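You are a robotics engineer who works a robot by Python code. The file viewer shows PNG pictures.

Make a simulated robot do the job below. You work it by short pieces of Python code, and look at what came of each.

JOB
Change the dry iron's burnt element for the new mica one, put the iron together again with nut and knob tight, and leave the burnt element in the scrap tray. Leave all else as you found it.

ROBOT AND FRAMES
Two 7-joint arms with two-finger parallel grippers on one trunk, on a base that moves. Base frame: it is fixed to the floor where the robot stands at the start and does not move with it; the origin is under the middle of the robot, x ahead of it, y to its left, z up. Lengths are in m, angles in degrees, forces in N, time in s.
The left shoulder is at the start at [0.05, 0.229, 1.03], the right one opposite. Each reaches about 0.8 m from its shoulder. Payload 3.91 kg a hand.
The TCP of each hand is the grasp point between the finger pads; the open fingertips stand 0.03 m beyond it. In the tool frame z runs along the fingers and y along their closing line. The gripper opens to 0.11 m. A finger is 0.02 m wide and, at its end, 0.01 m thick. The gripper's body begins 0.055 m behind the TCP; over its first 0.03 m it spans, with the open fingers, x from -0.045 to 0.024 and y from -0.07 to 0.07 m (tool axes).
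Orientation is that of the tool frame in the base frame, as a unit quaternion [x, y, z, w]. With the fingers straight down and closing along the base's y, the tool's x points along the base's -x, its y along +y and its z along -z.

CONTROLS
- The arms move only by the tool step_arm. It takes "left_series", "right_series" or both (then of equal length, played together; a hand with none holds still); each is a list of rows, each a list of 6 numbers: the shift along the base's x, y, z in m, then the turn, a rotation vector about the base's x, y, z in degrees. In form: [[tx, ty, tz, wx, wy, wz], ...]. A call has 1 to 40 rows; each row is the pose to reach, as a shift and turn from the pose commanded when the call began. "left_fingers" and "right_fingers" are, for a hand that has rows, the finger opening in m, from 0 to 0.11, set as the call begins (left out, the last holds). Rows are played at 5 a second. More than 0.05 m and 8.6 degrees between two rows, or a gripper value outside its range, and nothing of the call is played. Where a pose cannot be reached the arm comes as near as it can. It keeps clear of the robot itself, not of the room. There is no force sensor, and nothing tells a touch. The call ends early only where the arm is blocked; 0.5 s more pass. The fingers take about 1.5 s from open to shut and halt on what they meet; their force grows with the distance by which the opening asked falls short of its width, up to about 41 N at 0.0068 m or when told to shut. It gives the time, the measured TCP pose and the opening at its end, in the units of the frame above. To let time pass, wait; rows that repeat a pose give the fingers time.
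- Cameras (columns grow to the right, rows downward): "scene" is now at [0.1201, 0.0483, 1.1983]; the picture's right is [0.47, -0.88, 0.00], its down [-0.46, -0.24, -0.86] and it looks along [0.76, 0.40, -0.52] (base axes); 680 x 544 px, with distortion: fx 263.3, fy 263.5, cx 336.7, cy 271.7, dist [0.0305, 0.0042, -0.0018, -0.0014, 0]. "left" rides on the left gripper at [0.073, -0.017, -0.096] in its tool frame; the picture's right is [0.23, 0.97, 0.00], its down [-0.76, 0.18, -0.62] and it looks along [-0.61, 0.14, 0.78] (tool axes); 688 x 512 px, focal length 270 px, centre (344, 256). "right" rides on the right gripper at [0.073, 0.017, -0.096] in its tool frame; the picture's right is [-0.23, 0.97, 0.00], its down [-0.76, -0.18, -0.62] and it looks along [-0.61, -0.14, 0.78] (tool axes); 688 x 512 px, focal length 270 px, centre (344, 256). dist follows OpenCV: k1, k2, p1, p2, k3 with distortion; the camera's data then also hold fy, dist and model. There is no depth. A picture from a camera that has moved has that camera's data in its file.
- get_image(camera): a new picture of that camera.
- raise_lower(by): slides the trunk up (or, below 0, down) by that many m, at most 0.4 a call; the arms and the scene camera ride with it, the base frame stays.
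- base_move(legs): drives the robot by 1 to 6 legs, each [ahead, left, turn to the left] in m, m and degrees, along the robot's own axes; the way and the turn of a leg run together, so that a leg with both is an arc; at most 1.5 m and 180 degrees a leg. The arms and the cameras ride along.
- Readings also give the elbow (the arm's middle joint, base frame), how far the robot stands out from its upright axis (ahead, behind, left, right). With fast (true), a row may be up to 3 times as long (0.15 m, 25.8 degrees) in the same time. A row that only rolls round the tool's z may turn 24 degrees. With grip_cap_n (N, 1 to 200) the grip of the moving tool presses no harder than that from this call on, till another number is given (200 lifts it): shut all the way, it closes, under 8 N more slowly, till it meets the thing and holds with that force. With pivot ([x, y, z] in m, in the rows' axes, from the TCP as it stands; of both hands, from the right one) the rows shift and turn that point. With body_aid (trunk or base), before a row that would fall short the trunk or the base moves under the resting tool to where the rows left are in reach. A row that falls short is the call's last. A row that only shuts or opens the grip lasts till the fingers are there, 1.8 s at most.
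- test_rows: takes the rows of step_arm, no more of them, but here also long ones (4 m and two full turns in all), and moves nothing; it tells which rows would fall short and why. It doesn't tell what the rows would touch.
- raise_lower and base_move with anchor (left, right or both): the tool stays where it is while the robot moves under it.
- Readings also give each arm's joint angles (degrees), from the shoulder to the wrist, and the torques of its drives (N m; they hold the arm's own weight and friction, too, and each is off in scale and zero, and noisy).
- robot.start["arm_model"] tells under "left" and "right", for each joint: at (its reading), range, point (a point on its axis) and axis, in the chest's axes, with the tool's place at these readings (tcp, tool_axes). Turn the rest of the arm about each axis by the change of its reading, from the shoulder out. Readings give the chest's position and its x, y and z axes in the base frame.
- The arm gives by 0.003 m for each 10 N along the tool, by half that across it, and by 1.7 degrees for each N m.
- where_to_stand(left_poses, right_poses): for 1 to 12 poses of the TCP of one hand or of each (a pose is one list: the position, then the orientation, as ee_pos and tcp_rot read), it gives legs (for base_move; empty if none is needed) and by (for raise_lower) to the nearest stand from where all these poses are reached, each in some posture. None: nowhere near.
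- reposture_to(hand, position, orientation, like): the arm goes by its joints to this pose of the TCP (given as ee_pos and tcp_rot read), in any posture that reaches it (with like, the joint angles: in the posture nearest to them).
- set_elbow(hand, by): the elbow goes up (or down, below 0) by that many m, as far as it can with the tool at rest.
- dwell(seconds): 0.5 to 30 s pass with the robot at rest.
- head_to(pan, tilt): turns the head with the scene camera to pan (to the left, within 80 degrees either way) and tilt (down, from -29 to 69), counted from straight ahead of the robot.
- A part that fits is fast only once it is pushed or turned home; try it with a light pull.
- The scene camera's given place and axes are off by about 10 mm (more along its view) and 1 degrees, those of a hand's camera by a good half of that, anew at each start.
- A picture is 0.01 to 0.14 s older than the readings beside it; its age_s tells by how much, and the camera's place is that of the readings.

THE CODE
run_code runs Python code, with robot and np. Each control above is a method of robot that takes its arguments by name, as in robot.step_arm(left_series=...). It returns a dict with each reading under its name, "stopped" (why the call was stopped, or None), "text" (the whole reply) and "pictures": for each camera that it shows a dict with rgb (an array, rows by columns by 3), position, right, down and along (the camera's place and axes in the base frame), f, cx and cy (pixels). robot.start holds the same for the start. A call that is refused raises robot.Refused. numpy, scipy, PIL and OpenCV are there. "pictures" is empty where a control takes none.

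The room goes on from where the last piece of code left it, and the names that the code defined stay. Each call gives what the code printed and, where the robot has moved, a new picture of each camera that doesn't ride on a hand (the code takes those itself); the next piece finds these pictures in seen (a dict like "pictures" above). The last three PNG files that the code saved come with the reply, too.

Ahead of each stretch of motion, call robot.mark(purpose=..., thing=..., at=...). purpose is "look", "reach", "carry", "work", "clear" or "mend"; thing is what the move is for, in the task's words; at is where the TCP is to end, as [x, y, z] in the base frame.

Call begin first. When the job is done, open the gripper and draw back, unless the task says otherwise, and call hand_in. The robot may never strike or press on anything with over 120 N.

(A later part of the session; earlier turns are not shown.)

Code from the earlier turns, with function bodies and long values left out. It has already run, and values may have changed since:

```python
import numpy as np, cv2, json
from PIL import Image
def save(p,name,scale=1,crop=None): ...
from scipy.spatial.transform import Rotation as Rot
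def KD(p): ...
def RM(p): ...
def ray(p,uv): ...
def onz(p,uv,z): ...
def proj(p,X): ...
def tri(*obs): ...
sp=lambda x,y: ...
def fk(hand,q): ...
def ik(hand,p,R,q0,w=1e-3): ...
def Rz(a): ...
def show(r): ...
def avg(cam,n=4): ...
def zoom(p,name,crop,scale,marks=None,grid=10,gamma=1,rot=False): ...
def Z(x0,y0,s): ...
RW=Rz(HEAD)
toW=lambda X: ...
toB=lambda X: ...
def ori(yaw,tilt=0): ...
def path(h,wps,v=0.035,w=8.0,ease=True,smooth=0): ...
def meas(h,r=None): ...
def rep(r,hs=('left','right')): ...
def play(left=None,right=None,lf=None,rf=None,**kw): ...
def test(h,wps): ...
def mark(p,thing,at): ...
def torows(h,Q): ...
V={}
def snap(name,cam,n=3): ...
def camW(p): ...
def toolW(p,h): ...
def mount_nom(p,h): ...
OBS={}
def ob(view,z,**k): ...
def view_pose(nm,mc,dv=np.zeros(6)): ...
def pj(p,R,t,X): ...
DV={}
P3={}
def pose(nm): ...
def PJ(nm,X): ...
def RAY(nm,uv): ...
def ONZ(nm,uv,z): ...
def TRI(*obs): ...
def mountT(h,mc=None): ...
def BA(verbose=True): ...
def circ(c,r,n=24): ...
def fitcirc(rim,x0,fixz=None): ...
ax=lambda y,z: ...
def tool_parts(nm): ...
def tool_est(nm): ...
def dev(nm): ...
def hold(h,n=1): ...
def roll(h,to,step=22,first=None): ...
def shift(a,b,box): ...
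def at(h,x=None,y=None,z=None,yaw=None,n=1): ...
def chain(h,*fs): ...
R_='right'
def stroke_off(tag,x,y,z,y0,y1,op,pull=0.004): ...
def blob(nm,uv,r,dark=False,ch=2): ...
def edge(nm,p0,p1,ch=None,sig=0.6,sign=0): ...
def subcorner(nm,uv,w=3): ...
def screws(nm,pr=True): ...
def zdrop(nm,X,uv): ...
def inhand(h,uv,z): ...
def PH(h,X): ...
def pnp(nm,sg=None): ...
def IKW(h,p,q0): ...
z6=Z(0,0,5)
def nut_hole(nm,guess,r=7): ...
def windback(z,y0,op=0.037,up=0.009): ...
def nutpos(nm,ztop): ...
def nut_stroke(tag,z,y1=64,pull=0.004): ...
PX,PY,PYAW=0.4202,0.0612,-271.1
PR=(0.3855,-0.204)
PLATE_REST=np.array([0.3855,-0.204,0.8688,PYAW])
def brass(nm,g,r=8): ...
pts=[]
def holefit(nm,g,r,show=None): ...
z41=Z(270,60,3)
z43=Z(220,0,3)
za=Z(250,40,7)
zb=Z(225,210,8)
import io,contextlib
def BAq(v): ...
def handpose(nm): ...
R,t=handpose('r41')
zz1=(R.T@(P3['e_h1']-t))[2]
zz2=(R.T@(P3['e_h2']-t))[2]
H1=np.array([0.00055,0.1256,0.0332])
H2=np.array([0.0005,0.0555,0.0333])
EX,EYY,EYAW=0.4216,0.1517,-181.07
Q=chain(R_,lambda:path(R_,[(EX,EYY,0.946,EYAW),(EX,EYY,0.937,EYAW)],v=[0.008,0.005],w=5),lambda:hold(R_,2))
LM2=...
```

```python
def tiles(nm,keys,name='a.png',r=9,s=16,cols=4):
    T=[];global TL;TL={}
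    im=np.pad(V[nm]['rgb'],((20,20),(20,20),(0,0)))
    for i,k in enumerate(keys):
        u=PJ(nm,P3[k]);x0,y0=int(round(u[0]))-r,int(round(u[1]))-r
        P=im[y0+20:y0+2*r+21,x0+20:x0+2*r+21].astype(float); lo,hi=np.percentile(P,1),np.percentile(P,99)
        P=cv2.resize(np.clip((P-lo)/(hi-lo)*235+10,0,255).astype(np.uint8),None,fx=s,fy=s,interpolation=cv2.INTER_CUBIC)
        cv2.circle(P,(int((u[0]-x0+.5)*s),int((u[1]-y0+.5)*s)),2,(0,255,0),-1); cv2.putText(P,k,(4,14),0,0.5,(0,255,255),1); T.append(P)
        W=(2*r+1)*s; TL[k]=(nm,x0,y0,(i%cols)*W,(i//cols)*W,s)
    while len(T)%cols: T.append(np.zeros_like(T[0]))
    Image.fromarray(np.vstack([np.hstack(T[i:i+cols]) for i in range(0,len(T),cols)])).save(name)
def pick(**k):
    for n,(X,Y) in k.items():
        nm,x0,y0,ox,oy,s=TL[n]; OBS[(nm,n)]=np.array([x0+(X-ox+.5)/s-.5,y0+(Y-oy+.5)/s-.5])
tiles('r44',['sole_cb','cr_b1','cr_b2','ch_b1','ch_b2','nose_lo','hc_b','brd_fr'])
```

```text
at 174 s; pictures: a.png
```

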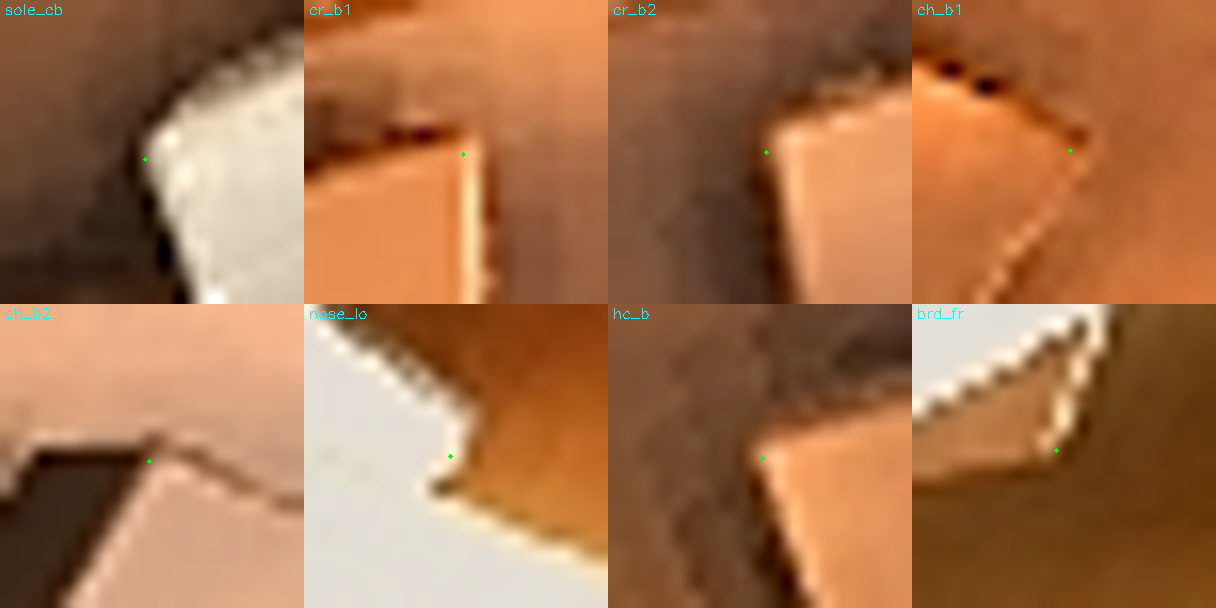

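```python
pick(sole_cb=(143,146),cr_b1=(478,137),cr_b2=(768,135),ch_b1=(1094,152),ch_b2=(160,447),hc_b=(757,447),brd_fr=(1052,461))
pnp('r44')
def holes_off(nm,Hs=None):
    R,t=handpose(nm)
    for H,k in zip(Hs or (H1,H2),('stud1','stud2')): print(k,'hole-stud mm',((R@H+t-P3[k])*1000).round(2))
holes_off('r44')
zc=Z(260,235,12)
ob('s44',zc,scr_b=(1141,404),nose_lo=(1124,641)); pnp('s44',(0.001,0.15)) if False else None
d=OBS[('s44','scr_b')]-PJ('s44',P3['scr_b']); R,t=handpose('r44')
print('scene check',d,np.array(zc(772,304))-d-PJ('s44',R@H1+t),np.array(zc(208,300))-d-PJ('s44',R@H2+t))
```

```text
r44 pnp {'sole_cb': [-0.0, -0.1], 'cr_b1': [-0.3, 0.1], 'cr_b2': [0.1, -0.0], 'ch_b1': [-0.4, -0.2], 'ch_b2': [0.4, 0.5], 'hc_b': [0.0, -0.1], 'brd_fr': [0.4, -0.3]}
r44 vs cmd: ('read', [-0.4, 0.8, -0.1], [-0.11, -0.01, 0.31]) ('pic', [-0.4, -0.1, -0.2], [-0.21, -0.0, 0.14]) ('fit', [-0.6, 0.3, -0.6], [-0.1, 0.07, 0.32])
stud1 hole-stud mm [0.04 0.04 6.24]
stud2 hole-stud mm [-0.37  0.2  34.54]
scene check [-0.0921 -0.0034] [ 0.3262 -0.3252] [ 0.0808 -0.3071]
at 174 s; pictures: none, as the robot has not moved
```

```python
play(right=path(R_,[(0.4215,0.1517,0.9285,EYAW)],v=0.002,ease=False)); snap('r45',R_); dev('r45'); snap('s45','scene')
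zoom(V['r45'],'a.png',(570,131,620,181),14,marks=PJ('r45',[P3['stud1']])); zoom(V['s45'],'b.png',(260,235,360,300),12,marks=PJ('s45',[P3[k] for k in['stud1','stud2','scr_b','nose_lo']]))
print(shift('r44','r45',(440,176,462,197)),shift('r44','r45',(630,130,655,152)))
tiles('r45',['sole_cb','cr_b1','cr_b2','ch_b1','ch_b2','nose_lo','hc_b','brd_fr'],'c.png')
```

```text
t175.6 right cmd [   0.4215    0.1517    0.9285 -181.07      0.    ] dp mm [0.6 1.1 0.1] drot [-0.1 -0.   0.3] gap 0.0143 
    q [120.4, -17.3, -113.4, 63.1, -48.4, 78.1, 70.4] tq [12.32, 3.83, 4.67, -3.55, -0.15, -0.04, 0.0] 
r45 vs cmd: ('read', [0.6, 1.1, 0.1], [-0.11, -0.01, 0.31]) ('pic', [-1.2, -0.2, -0.4], [-0.18, 0.06, 0.25]) ('fit', [-0.2, 0.3, -0.1], [-0.1, 0.02, 0.19])
[-0.13 -0.15  0.9 ] [ 0.34 -0.06  0.93]
at 176 s; pictures: scene, a.png, b.png, c.png
```

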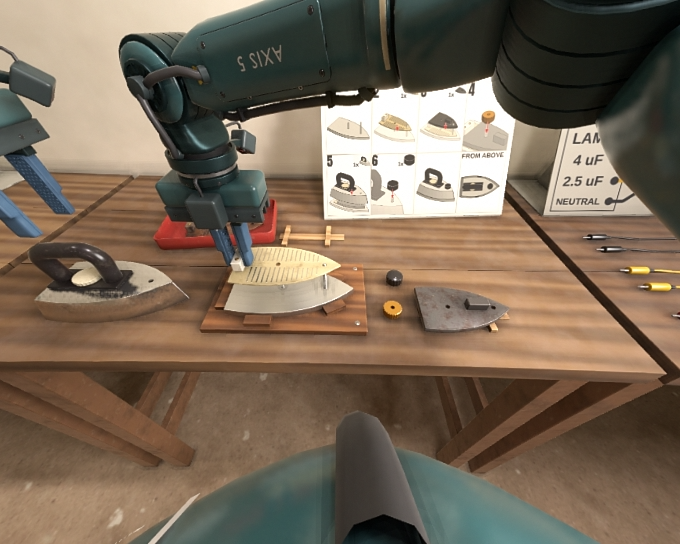

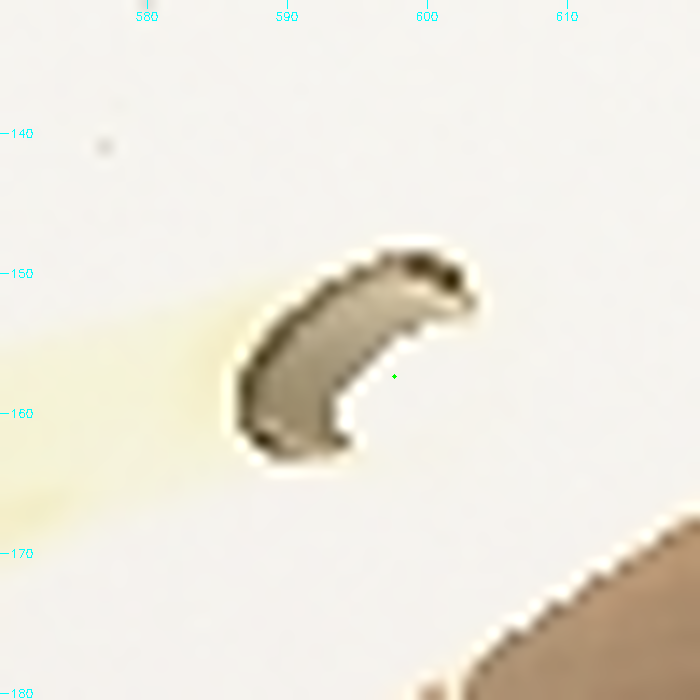

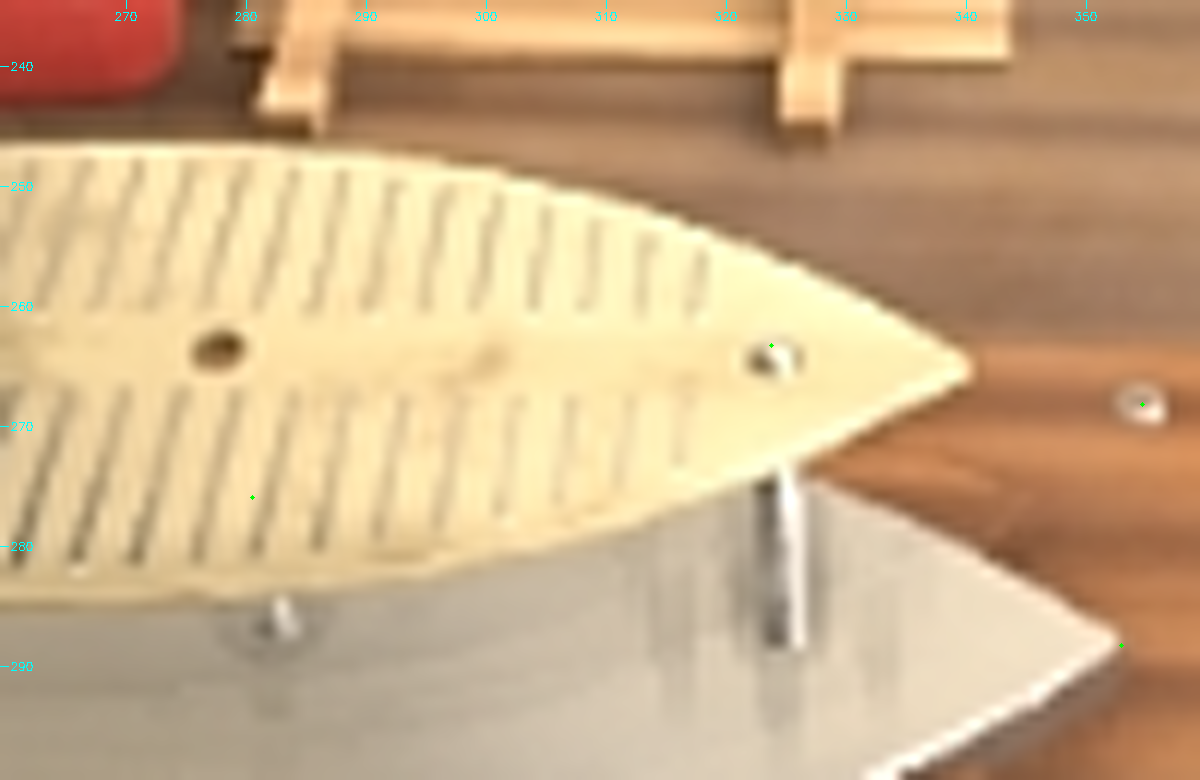

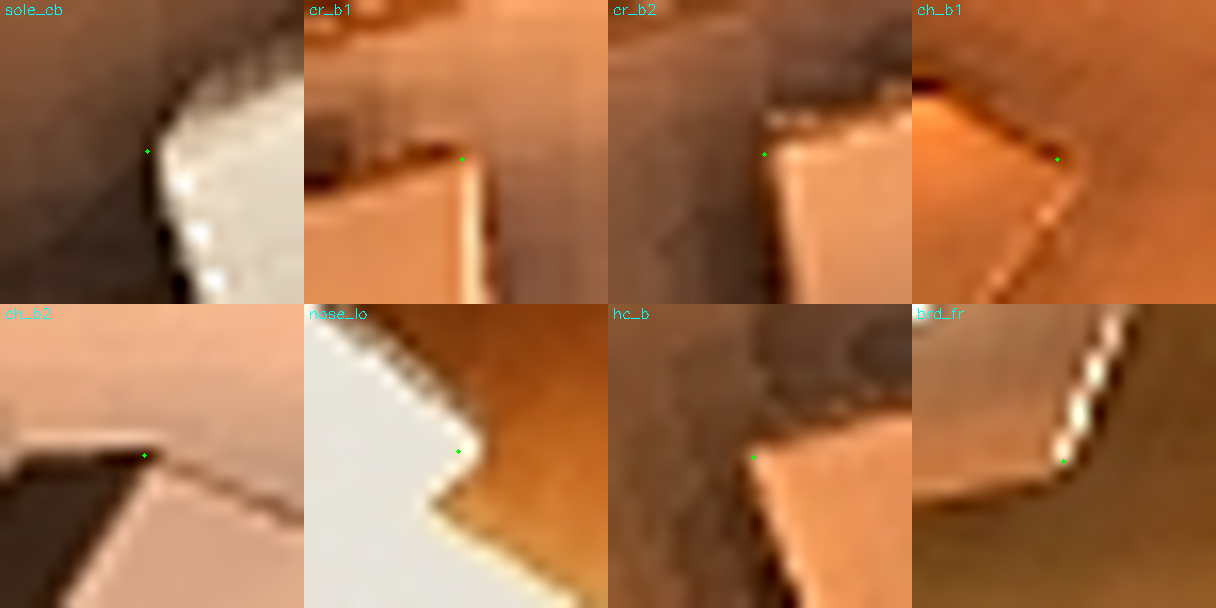

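```python
pick(sole_cb=(155,143),cr_b1=(478,155),cr_b2=(770,150),ch_b1=(1084,173),ch_b2=(158,461),hc_b=(750,455),brd_fr=(1060,472)); pnp('r45'); holes_off('r45')
play(right=path(R_,[(0.4215,0.1516,0.909,EYAW),(0.4215,0.1516,0.899,EYAW)],v=[0.005,0.002],ease=False)); snap('r46',R_); dev('r46'); snap('s46','scene')
zoom(V['r46'],'a.png',(400,110,688,240),4.5,marks=PJ('r46',[P3['stud1'],P3['stud2']])); zoom(V['s46'],'b.png',(220,245,360,320),9)
print(shift('r44','r46',(360,125,400,180)),shift('r44','r46',(630,130,655,152)))
```

```text
r45 pnp {'sole_cb': [-0.3, 0.2], 'cr_b1': [-0.1, 0.1], 'cr_b2': [0.2, -0.1], 'ch_b1': [-0.6, -0.2], 'ch_b2': [0.3, 0.0], 'hc_b': [0.3, -0.1], 'brd_fr': [0.3, 0.1]}
r45 vs cmd: ('read', [0.6, 1.1, 0.1], [-0.11, -0.01, 0.31]) ('pic', [-1.2, -0.2, -0.4], [-0.18, 0.06, 0.25]) ('fit', [-0.2, 0.4, -0.6], [-0.07, 0.11, 0.35])
stud1 hole-stud mm [ 0.44  0.19 -2.29]
stud2 hole-stud mm [-0.01  0.34 26.05]
t177.7 right cmd [   0.4215    0.1516    0.899  -181.07      0.    ] dp mm [1.  1.3 1. ] drot [-0.1 -0.   0.3] gap 0.0143 
    q [118.1, -17.6, -115.1, 64.7, -49.9, 74.9, 71.4] tq [12.0, 3.38, 4.63, -3.89, -0.16, 0.03, -0.09] 
r46 vs cmd: ('read', [1.0, 1.3, 1.0], [-0.11, -0.01, 0.31]) ('pic', [-0.8, 0.2, 1.5], [-0.13, 0.06, 0.25]) ('fit', [0.0, 0.5, 0.8], [-0.08, 0.02, 0.19])
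[-0.03 -0.11  1.  ] [0.23 0.02 0.7 ]
at 178 s; pictures: scene, a.png, b.png
```

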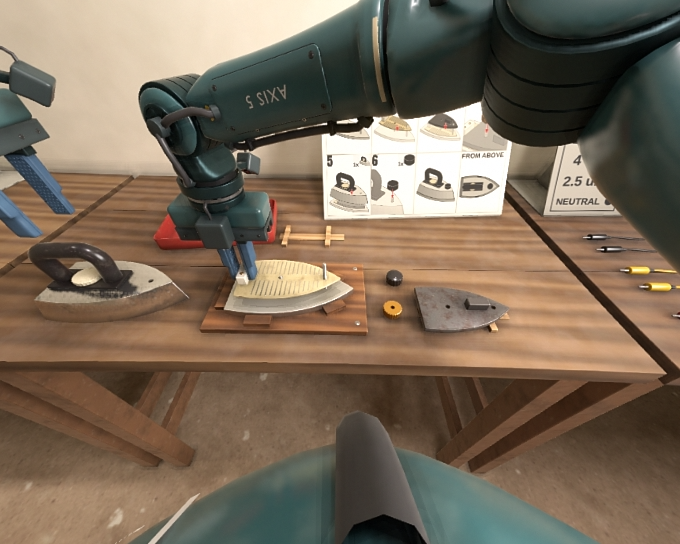

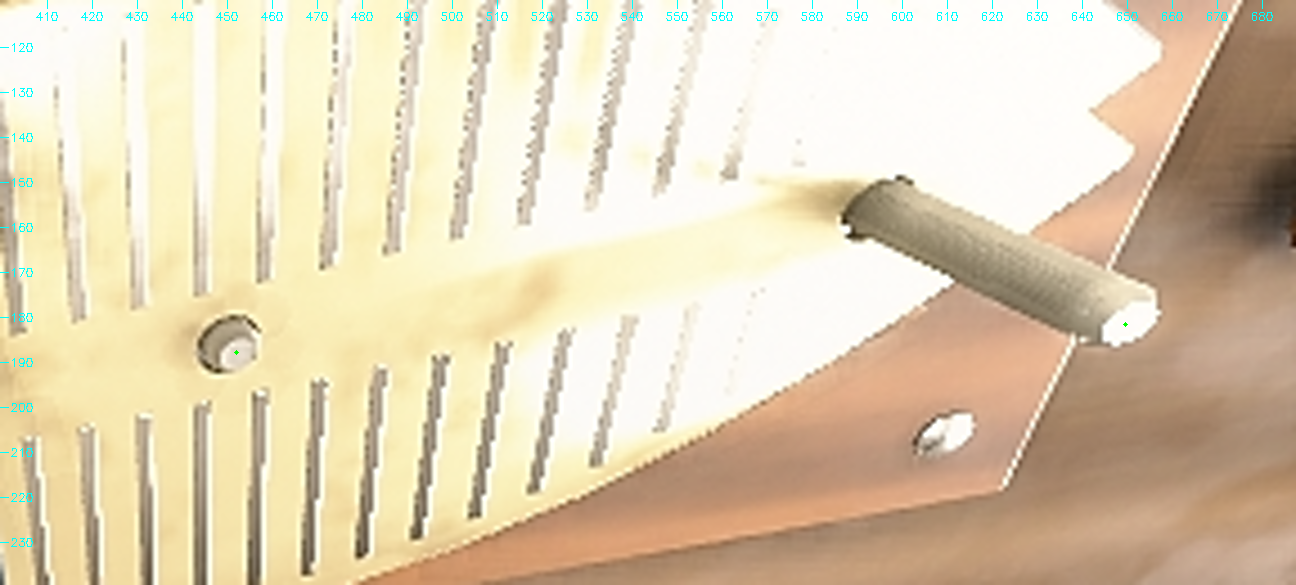

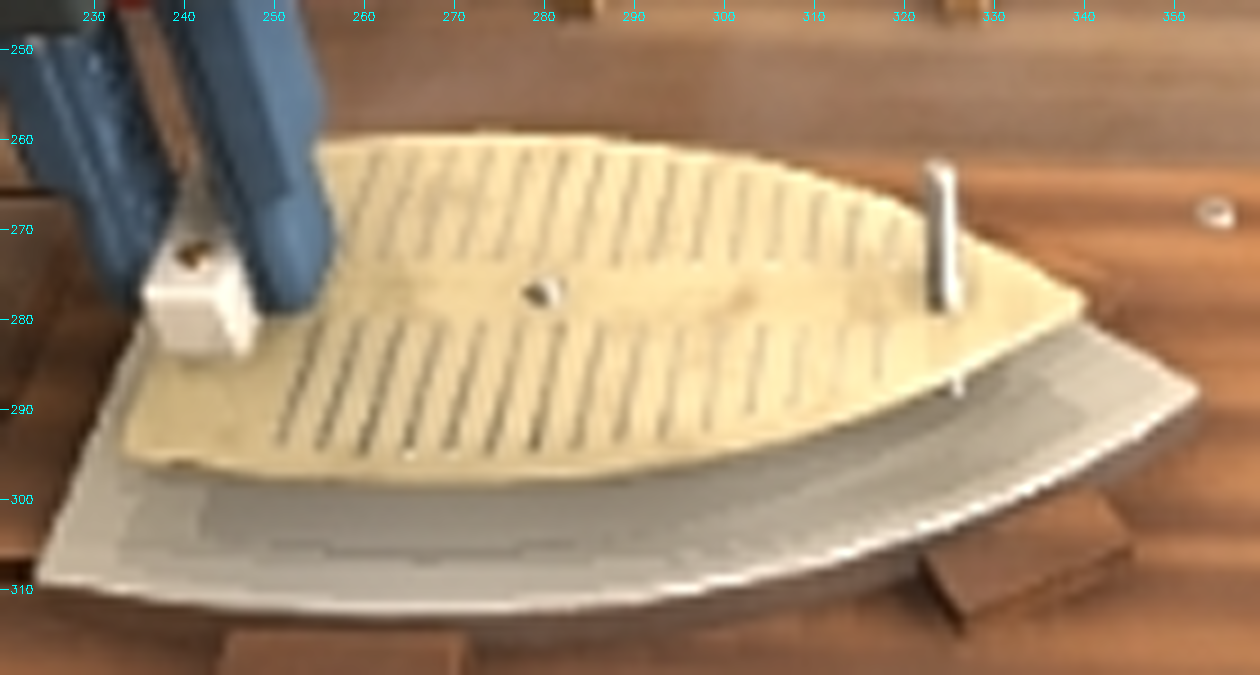

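```python
play(right=path(R_,[(0.4215,0.1516,0.883,EYAW),(0.4215,0.1516,0.8778,EYAW)],v=[0.005,0.002],ease=False)); snap('r47',R_); dev('r47'); snap('s47','scene')
zoom(V['r47'],'a.png',(250,40,688,290),3,marks=PJ('r47',[P3['stud1'],P3['stud2'],P3['sole_cb'],P3['nose_lo']])); zoom(V['s47'],'b.png',(220,245,360,320),9)
print(shift('r44','r47',(360,125,400,180)))
```

```text
t179.1 right cmd [   0.4215    0.1516    0.8778 -181.07      0.    ] dp mm [-0.6  1.1  2.1] drot [-0.1 -0.1  0.3] gap 0.0143 
    q [116.4, -17.9, -116.4, 65.7, -51.1, 72.5, 72.2] tq [10.29, 2.45, 3.79, -2.99, -0.18, 0.09, -0.06] 
r47 vs cmd: ('read', [-0.6, 1.1, 2.1], [-0.11, -0.12, 0.31]) ('pic', [-0.5, -0.6, 1.4], [-0.05, 0.02, 0.21]) ('fit', [-0.4, 0.1, 1.2], [-0.05, -0.03, 0.17])
[-0.01  0.02  0.98]
at 179 s; pictures: scene, a.png, b.png
```

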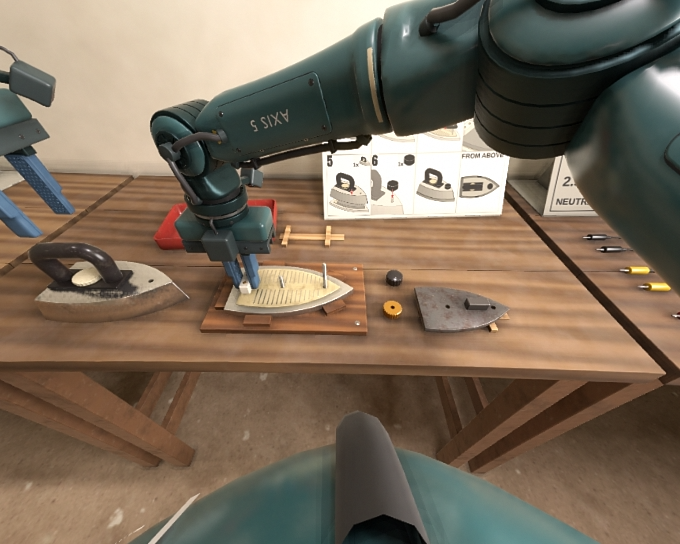

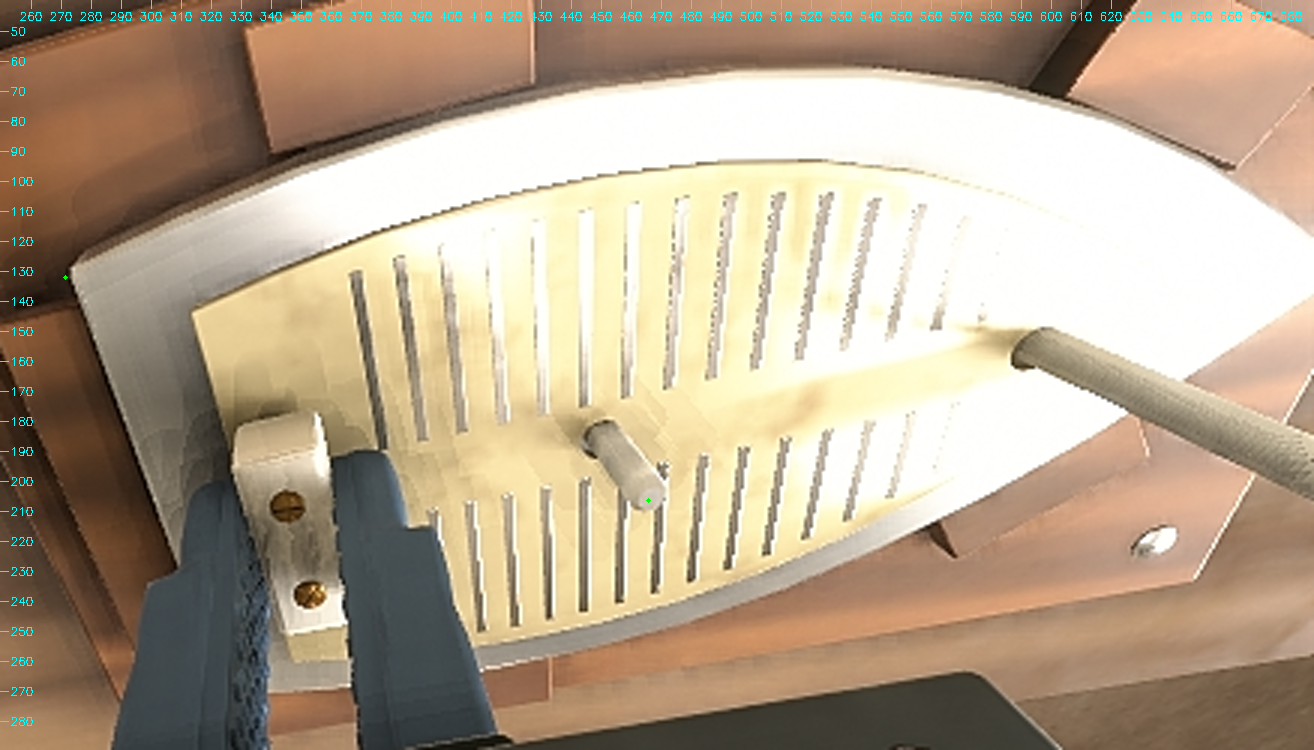

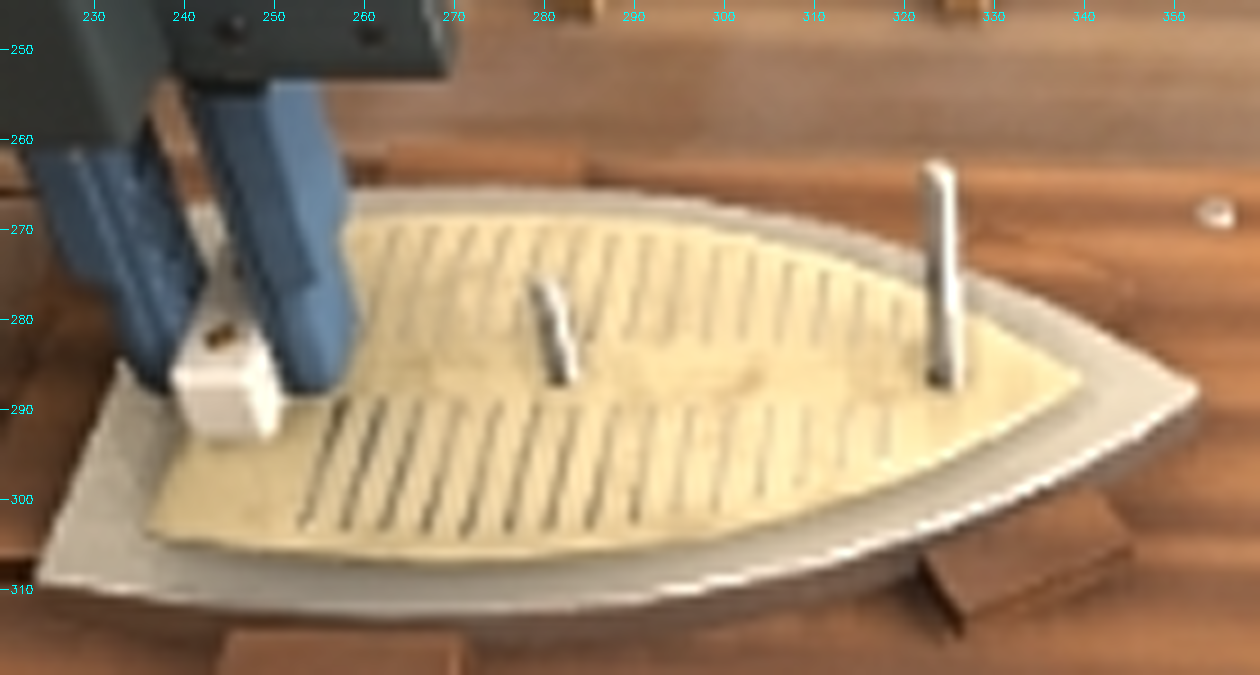

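```python
mark('clear','new mica element',(0.4215,0.1516,0.93))
play(right=chain(R_,lambda:at(R_,z=0.8788,n=2),lambda:path(R_,[(0.4215,0.1516,0.90,EYAW),(0.42,0.145,0.935,EYAW-4)],v=[0.012,0.02],ease=False)),rf=0.030,grip_cap_n=200)
mark('reach','pressure plate',PLATE_REST)
play(right=chain(R_,lambda:path(R_,[(0.41,0.06,0.96,-205),(0.39,-0.16,0.945,-260),(PR[0],PR[1],0.905,PYAW),(PR[0],PR[1],0.8688,PYAW)],v=[0.03,0.035,0.022,0.01],smooth=1),lambda:hold(R_,1))); snap('r48',R_); dev('r48'); snap('s48','scene')
print(shift('r38','r48',(322,135,345,160)),shift('r38','r48',(305,80,335,110)),shift('r36','r38',(305,80,335,110)))
zoom(V['r48'],'a.png',(240,60,470,290),4); zoom(V['s48'],'b.png',(195,245,375,345),7)
```

```text
t180.9 right cmd [   0.42     0.145    0.935 -185.07     0.   ] dp mm [ 1.  -0.9  0.4] drot [ 0.1 -0.2 -0.1] gap 0.0302 
    q [121.8, -15.5, -113.0, 65.4, -48.2, 77.8, 75.0] tq [11.68, 3.53, 4.75, -3.99, -0.12, 0.07, -0.08] 
t184.9 right cmd [   0.3855   -0.204     0.8688 -271.1       0.    ] dp mm [-0.2  0.8  0.3] drot [ 0.1  0.1 -0. ] gap 0.0302 
    q [126.9, 47.1, -128.0, 120.4, -72.7, 70.6, 153.0] tq [9.45, -3.58, 5.5, -1.64, -0.18, -0.05, 0.0] 
r48 vs cmd: ('read', [-0.2, 0.8, 0.3], [0.08, 0.09, -0.01]) ('pic', [0.2, 0.6, -0.3], [0.12, 0.01, 0.05]) ('fit', [0.0, 0.5, 0.0], [0.06, 0.03, 0.02])
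[-0.44 -1.64  0.99] [-0.31 -1.77  0.99] [1.18 1.83 0.85]
at 185 s; pictures: scene, a.png, b.png
```

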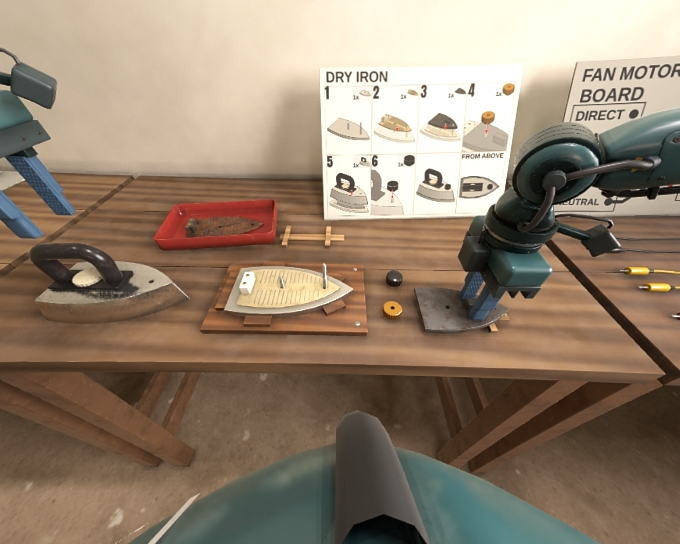

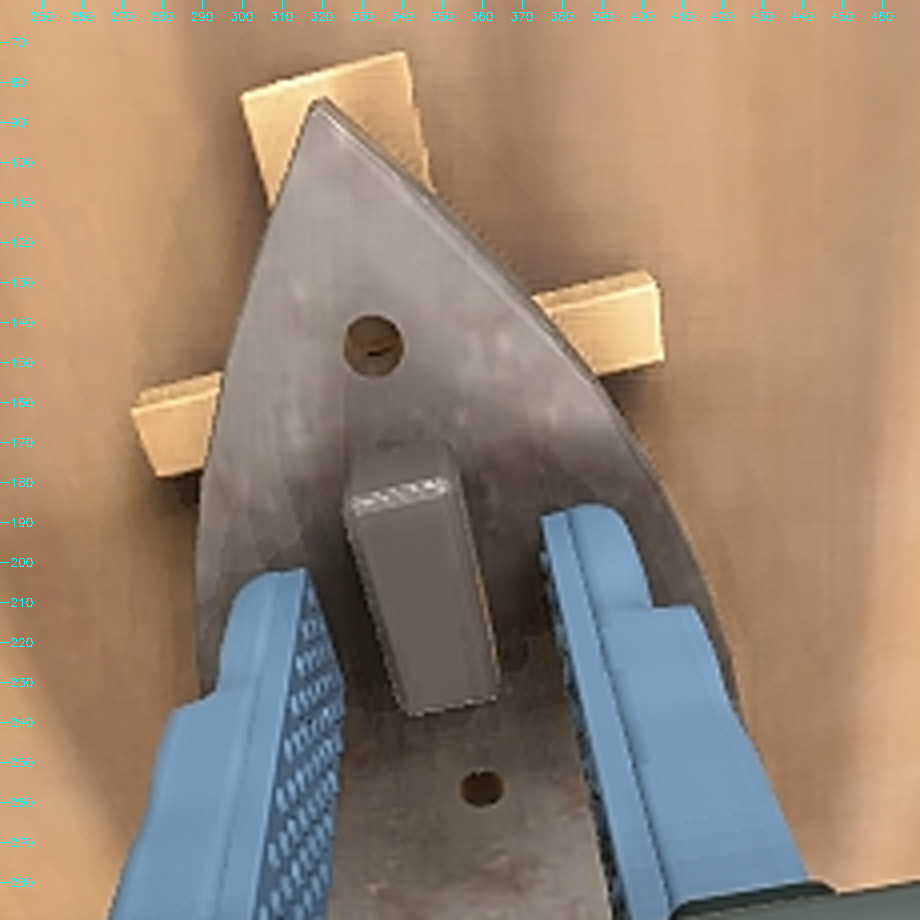

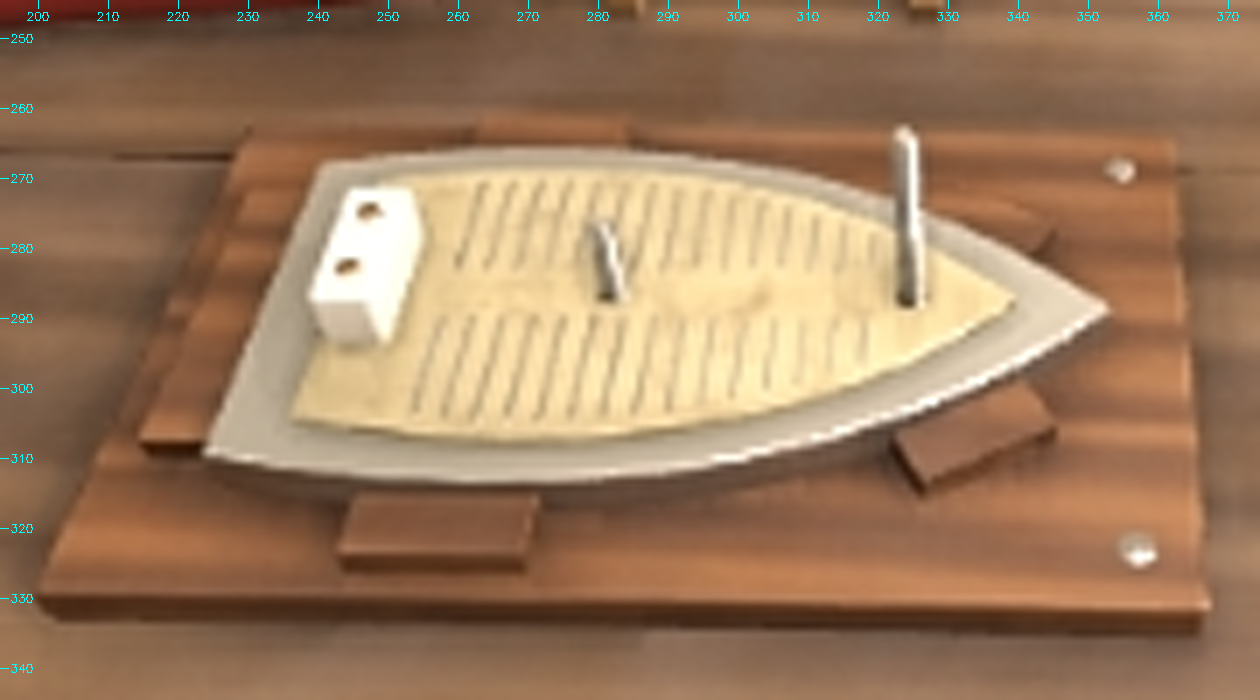

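```python
play(right=hold(R_,1),rf=0.0); snap('r49',R_)
for nm in('r37','r38','r48','r49'): print(nm,holefit(nm,(333,146.5),12)[0],holefit(nm,(360,257),8)[0])
h1=holefit('r49',(333,146.5),12)[0]
PH1=inhand(R_,h1,0.0327); print(PH1)
R=(RW.inv()*ori(PYAW)).as_matrix(); T=P3['stud1']-R@PH1; print(T)
mark('carry','pressure plate',(T[0],T[1],0.887))
play(right=chain(R_,lambda:path(R_,[(PR[0],PR[1],0.895,PYAW),(0.39,-0.17,0.945,PYAW),(0.415,0.02,0.962,PYAW),(T[0],T[1],0.956,PYAW),(T[0],T[1],0.9435,PYAW)],v=[0.01,0.025,0.035,0.015,0.005],smooth=1),lambda:hold(R_,2))); snap('r50',R_); dev('r50'); snap('s50','scene')
print(holefit('r50',(333,146.5),12)[0],shift('r49','r50',(322,165,360,195)))
zoom(V['r50'],'a.png',(240,40,470,290),4,marks=PJ('r50',[P3[k] for k in LM2])); zoom(V['s50'],'b.png',(230,225,360,300),9,marks=PJ('s50',[P3[k] for k in['stud1','stud2','scr_b','nose_lo']]))
tiles('r50',['ch_b1','ch_b2','ch_f1','ch_f2','cr_f1','cr_f2','nose_lo','cr_b1'],'c.png')
```

```text
t185.7 right cmd [   0.3855   -0.204     0.8688 -271.1       0.    ] dp mm [-0.2  1.  -0.2] drot [ 0.1  0.1 -0. ] gap 0.0137 
    q [126.9, 47.1, -128.1, 120.4, -72.8, 70.5, 153.1] tq [10.16, -2.95, 5.81, -1.58, -0.04, 0.07, -0.05] 
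r37 [333.0057 147.7541] [363.4651 257.1005]
r38 [333.1946 147.6579] [363.4591 257.1764]
r48 [332.5962 148.5894] [360.1578 256.8342]
r49 [333.1687 148.2469] [363.2145 256.6872]
[ 0.0338 -0.0003  0.0327]
[0.4202 0.0601 0.9298]
t189.6 right cmd [   0.4202    0.0601    0.9435 -271.1       0.    ] dp mm [-0.3 -0.2  1. ] drot [-0.2 -0.   0.1] gap 0.0136 
    q [123.3, 0.6, -111.2, 83.4, -53.5, 76.8, 162.9] tq [14.53, 3.29, 6.96, -4.38, -0.01, -0.04, -0.04] 
r50 vs cmd: ('read', [-0.3, -0.2, 1.0], [-0.16, -0.01, 0.07]) ('pic', [0.5, 0.5, 0.3], [-0.12, 0.08, 0.13]) ('fit', [0.0, 0.1, 0.4], [-0.09, 0.02, 0.07])
[333.0613 148.4456] [-0.12 -0.14  0.97]
at 190 s; pictures: scene, a.png, b.png, c.png
```

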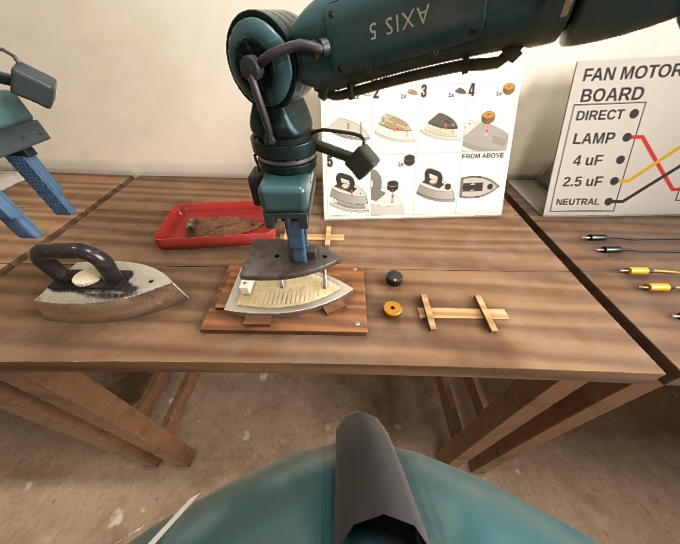

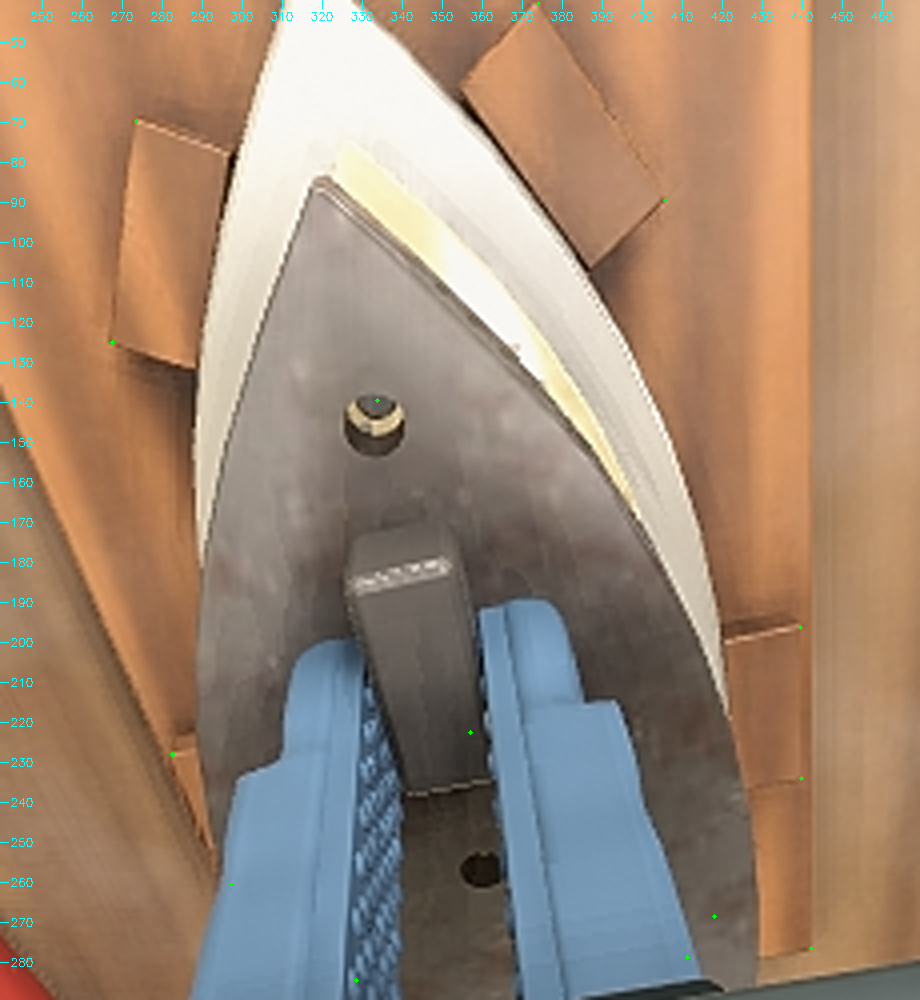

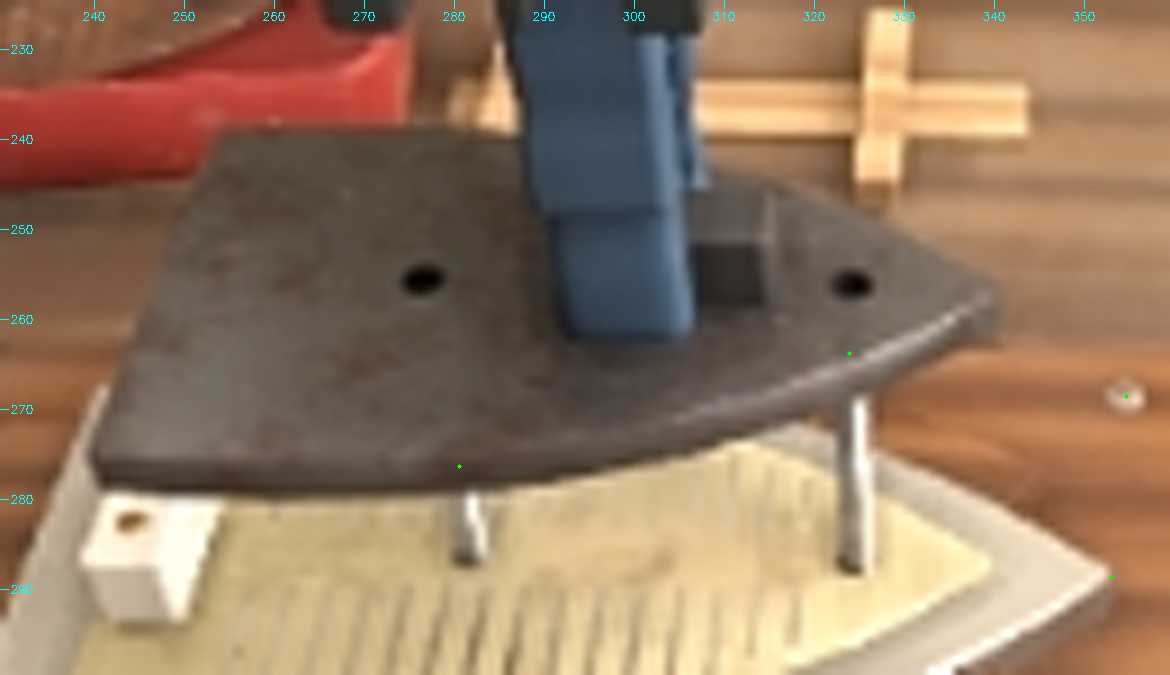

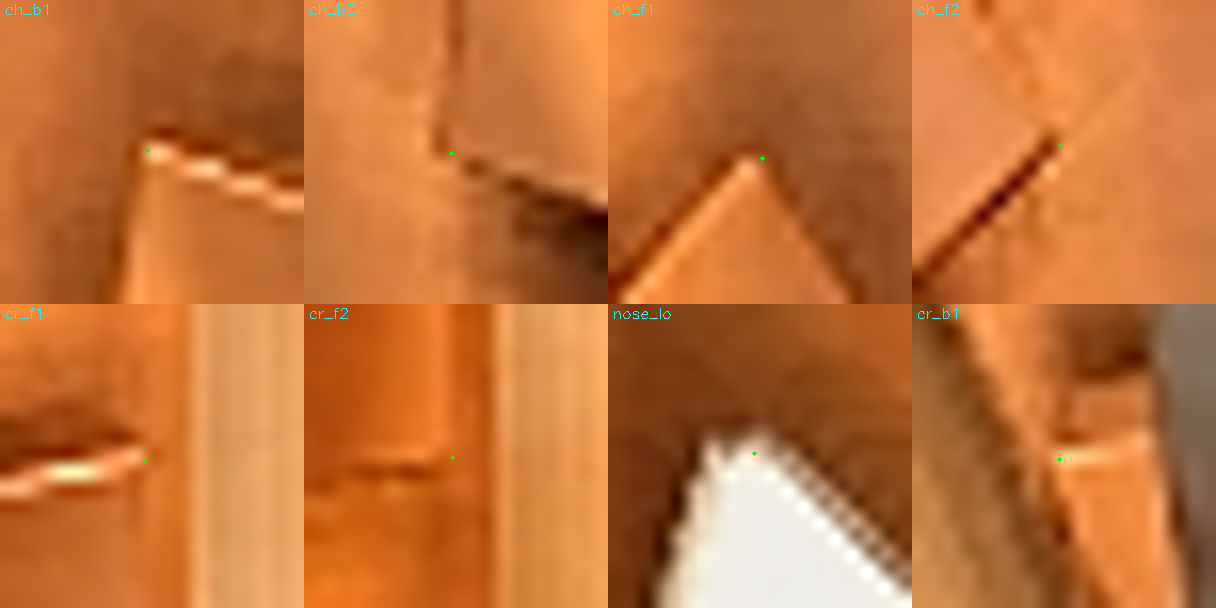

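```python
pick(ch_b1=(144,146),ch_b2=(438,150),ch_f1=(752,152),ch_f2=(1059,140),cr_f1=(145,453),cr_f2=(448,463),cr_b1=(1054,456)); pnp('r50')
PH1=inhand(R_,(333.1,146.1),0.0327); PH2=inhand(R_,(359.9,256.5),0.0327); print(PH1,PH2,np.linalg.norm(PH1-PH2))
holes_off('r50',(PH1,PH2))
def tc(c,r,n=16): return circ(c,r,n)
zoom(V['r50'],'a.png',(316,128,352,164),22,marks=np.vstack([PH(R_,tc(PH1,0.0036)),PH(R_,tc(PH1+[0,0,0.009],0.0036))[8:],PJ('r50',tc(P3['stud1'],0.002,8))]),gamma=0.7)
zoom(V['r50'],'b.png',(345,242,375,272),22,marks=PH(R_,tc(PH2,0.0036)),gamma=0.6)
```

```text
r50 pnp {'ch_b1': [-0.3, -0.1], 'ch_b2': [0.4, -0.0], 'ch_f1': [0.3, -0.0], 'ch_f2': [-0.2, -0.0], 'cr_f1': [-0.2, 0.4], 'cr_f2': [0.1, -0.4], 'cr_b1': [0.0, 0.1]}
r50 vs cmd: ('read', [-0.3, -0.2, 1.0], [-0.16, -0.01, 0.07]) ('pic', [0.5, 0.5, 0.3], [-0.12, 0.08, 0.13]) ('fit', [-0.2, 0.4, 0.3], [-0.11, 0.01, 0.05])
[ 0.0348 -0.0001  0.0327] [-0.0352 -0.0003  0.0327] 0.06996085501300339
stud1 hole-stud mm [-0.37 -0.68 13.97]
stud2 hole-stud mm [-0.12 -0.67 42.37]
at 190 s; pictures: a.png, b.png
```

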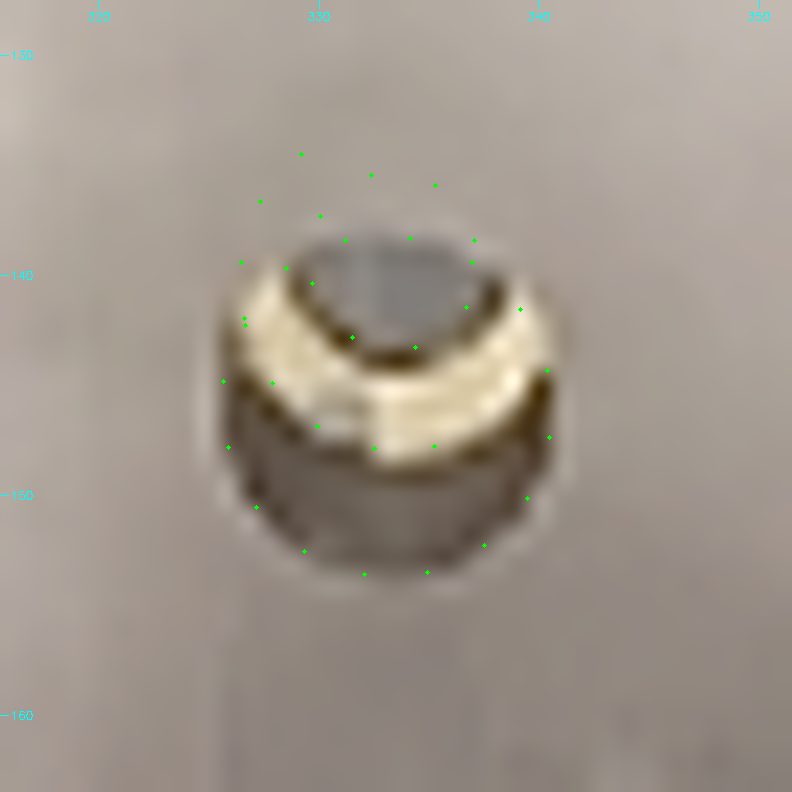

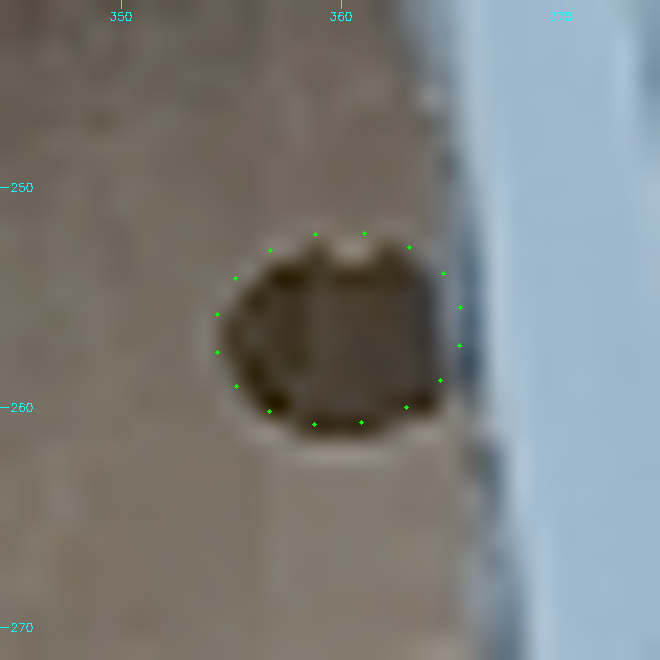

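```python
PX,PY=0.4205,0.0608
play(right=chain(R_,lambda:at(R_,PX,PY,0.9425),lambda:path(R_,[(PX,PY,0.9295,PYAW)],v=0.0022,ease=False))); snap('r51',R_); dev('r51')
zoom(V['r51'],'a.png',(316,128,352,164),18,marks=np.vstack([PH(R_,tc(PH1,0.0036)),PJ('r51',tc(P3['stud1'],0.002,8))]),gamma=0.7)
print(shift('r50','r51',(322,165,360,195)),shift('r50','r51',(350,248,364,266)))
```

```text
t191.3 right cmd [   0.4205    0.0608    0.9295 -271.1       0.    ] dp mm [0.8 0.4 0.5] drot [-0.1  0.1  0.1] gap 0.0136 
    q [122.0, 0.3, -112.2, 83.9, -54.5, 75.1, 163.3] tq [14.28, 2.93, 6.84, -4.52, -0.09, -0.09, -0.07] 
r51 vs cmd: ('read', [0.8, 0.4, 0.5], [-0.09, 0.08, 0.07]) ('pic', [0.3, 0.1, -0.9], [-0.14, 0.04, 0.08]) ('fit', [0.4, 0.2, -0.1], [-0.07, 0.04, 0.05])
[-0.02 -0.01  1.  ] [ 0.08 -0.03  1.  ]
at 191 s; pictures: scene, a.png
```

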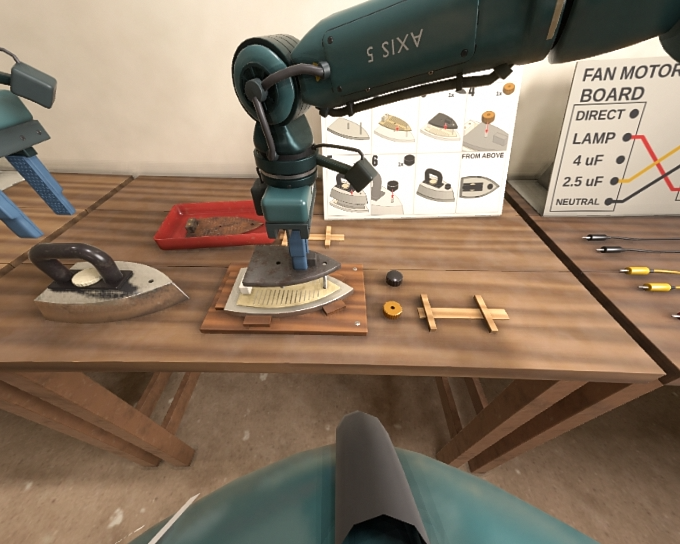

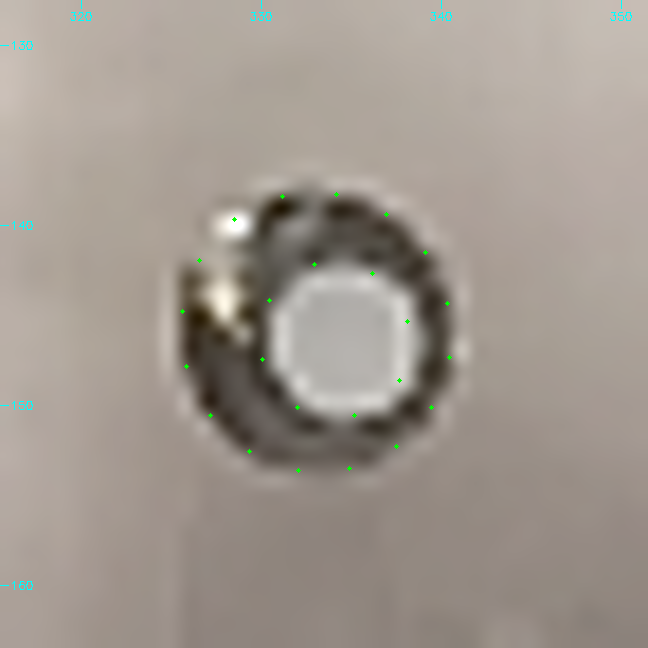

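```python
PX=0.4200
play(right=path(R_,[(PX,PY,0.913,PYAW),(PX,PY,0.9005,PYAW)],v=[0.0045,0.0021],ease=False)); snap('r52',R_); dev('r52')
zoom(V['r52'],'a.png',(300,120,400,280),6,marks=PJ('r52',[P3['stud1'],P3['stud2']]),gamma=0.7)
print(shift('r50','r52',(345,170,360,195)))
```

```text
t193.6 right cmd [   0.42      0.0608    0.9005 -271.1       0.    ] dp mm [-0.3  0.2  0.4] drot [-0.1  0.1  0.1] gap 0.0136 
    q [119.8, -0.2, -114.2, 85.6, -56.5, 71.6, 164.7] tq [13.91, 2.67, 6.83, -4.03, -0.13, -0.13, -0.05] 
r52 vs cmd: ('read', [-0.3, 0.2, 0.4], [-0.09, 0.08, 0.07]) ('pic', [-1.0, -0.0, -0.7], [-0.14, 0.05, 0.09]) ('fit', [-0.4, 0.1, -0.1], [-0.08, 0.04, 0.05])
[-0.27  0.14  0.99]
at 194 s; pictures: scene, a.png
```

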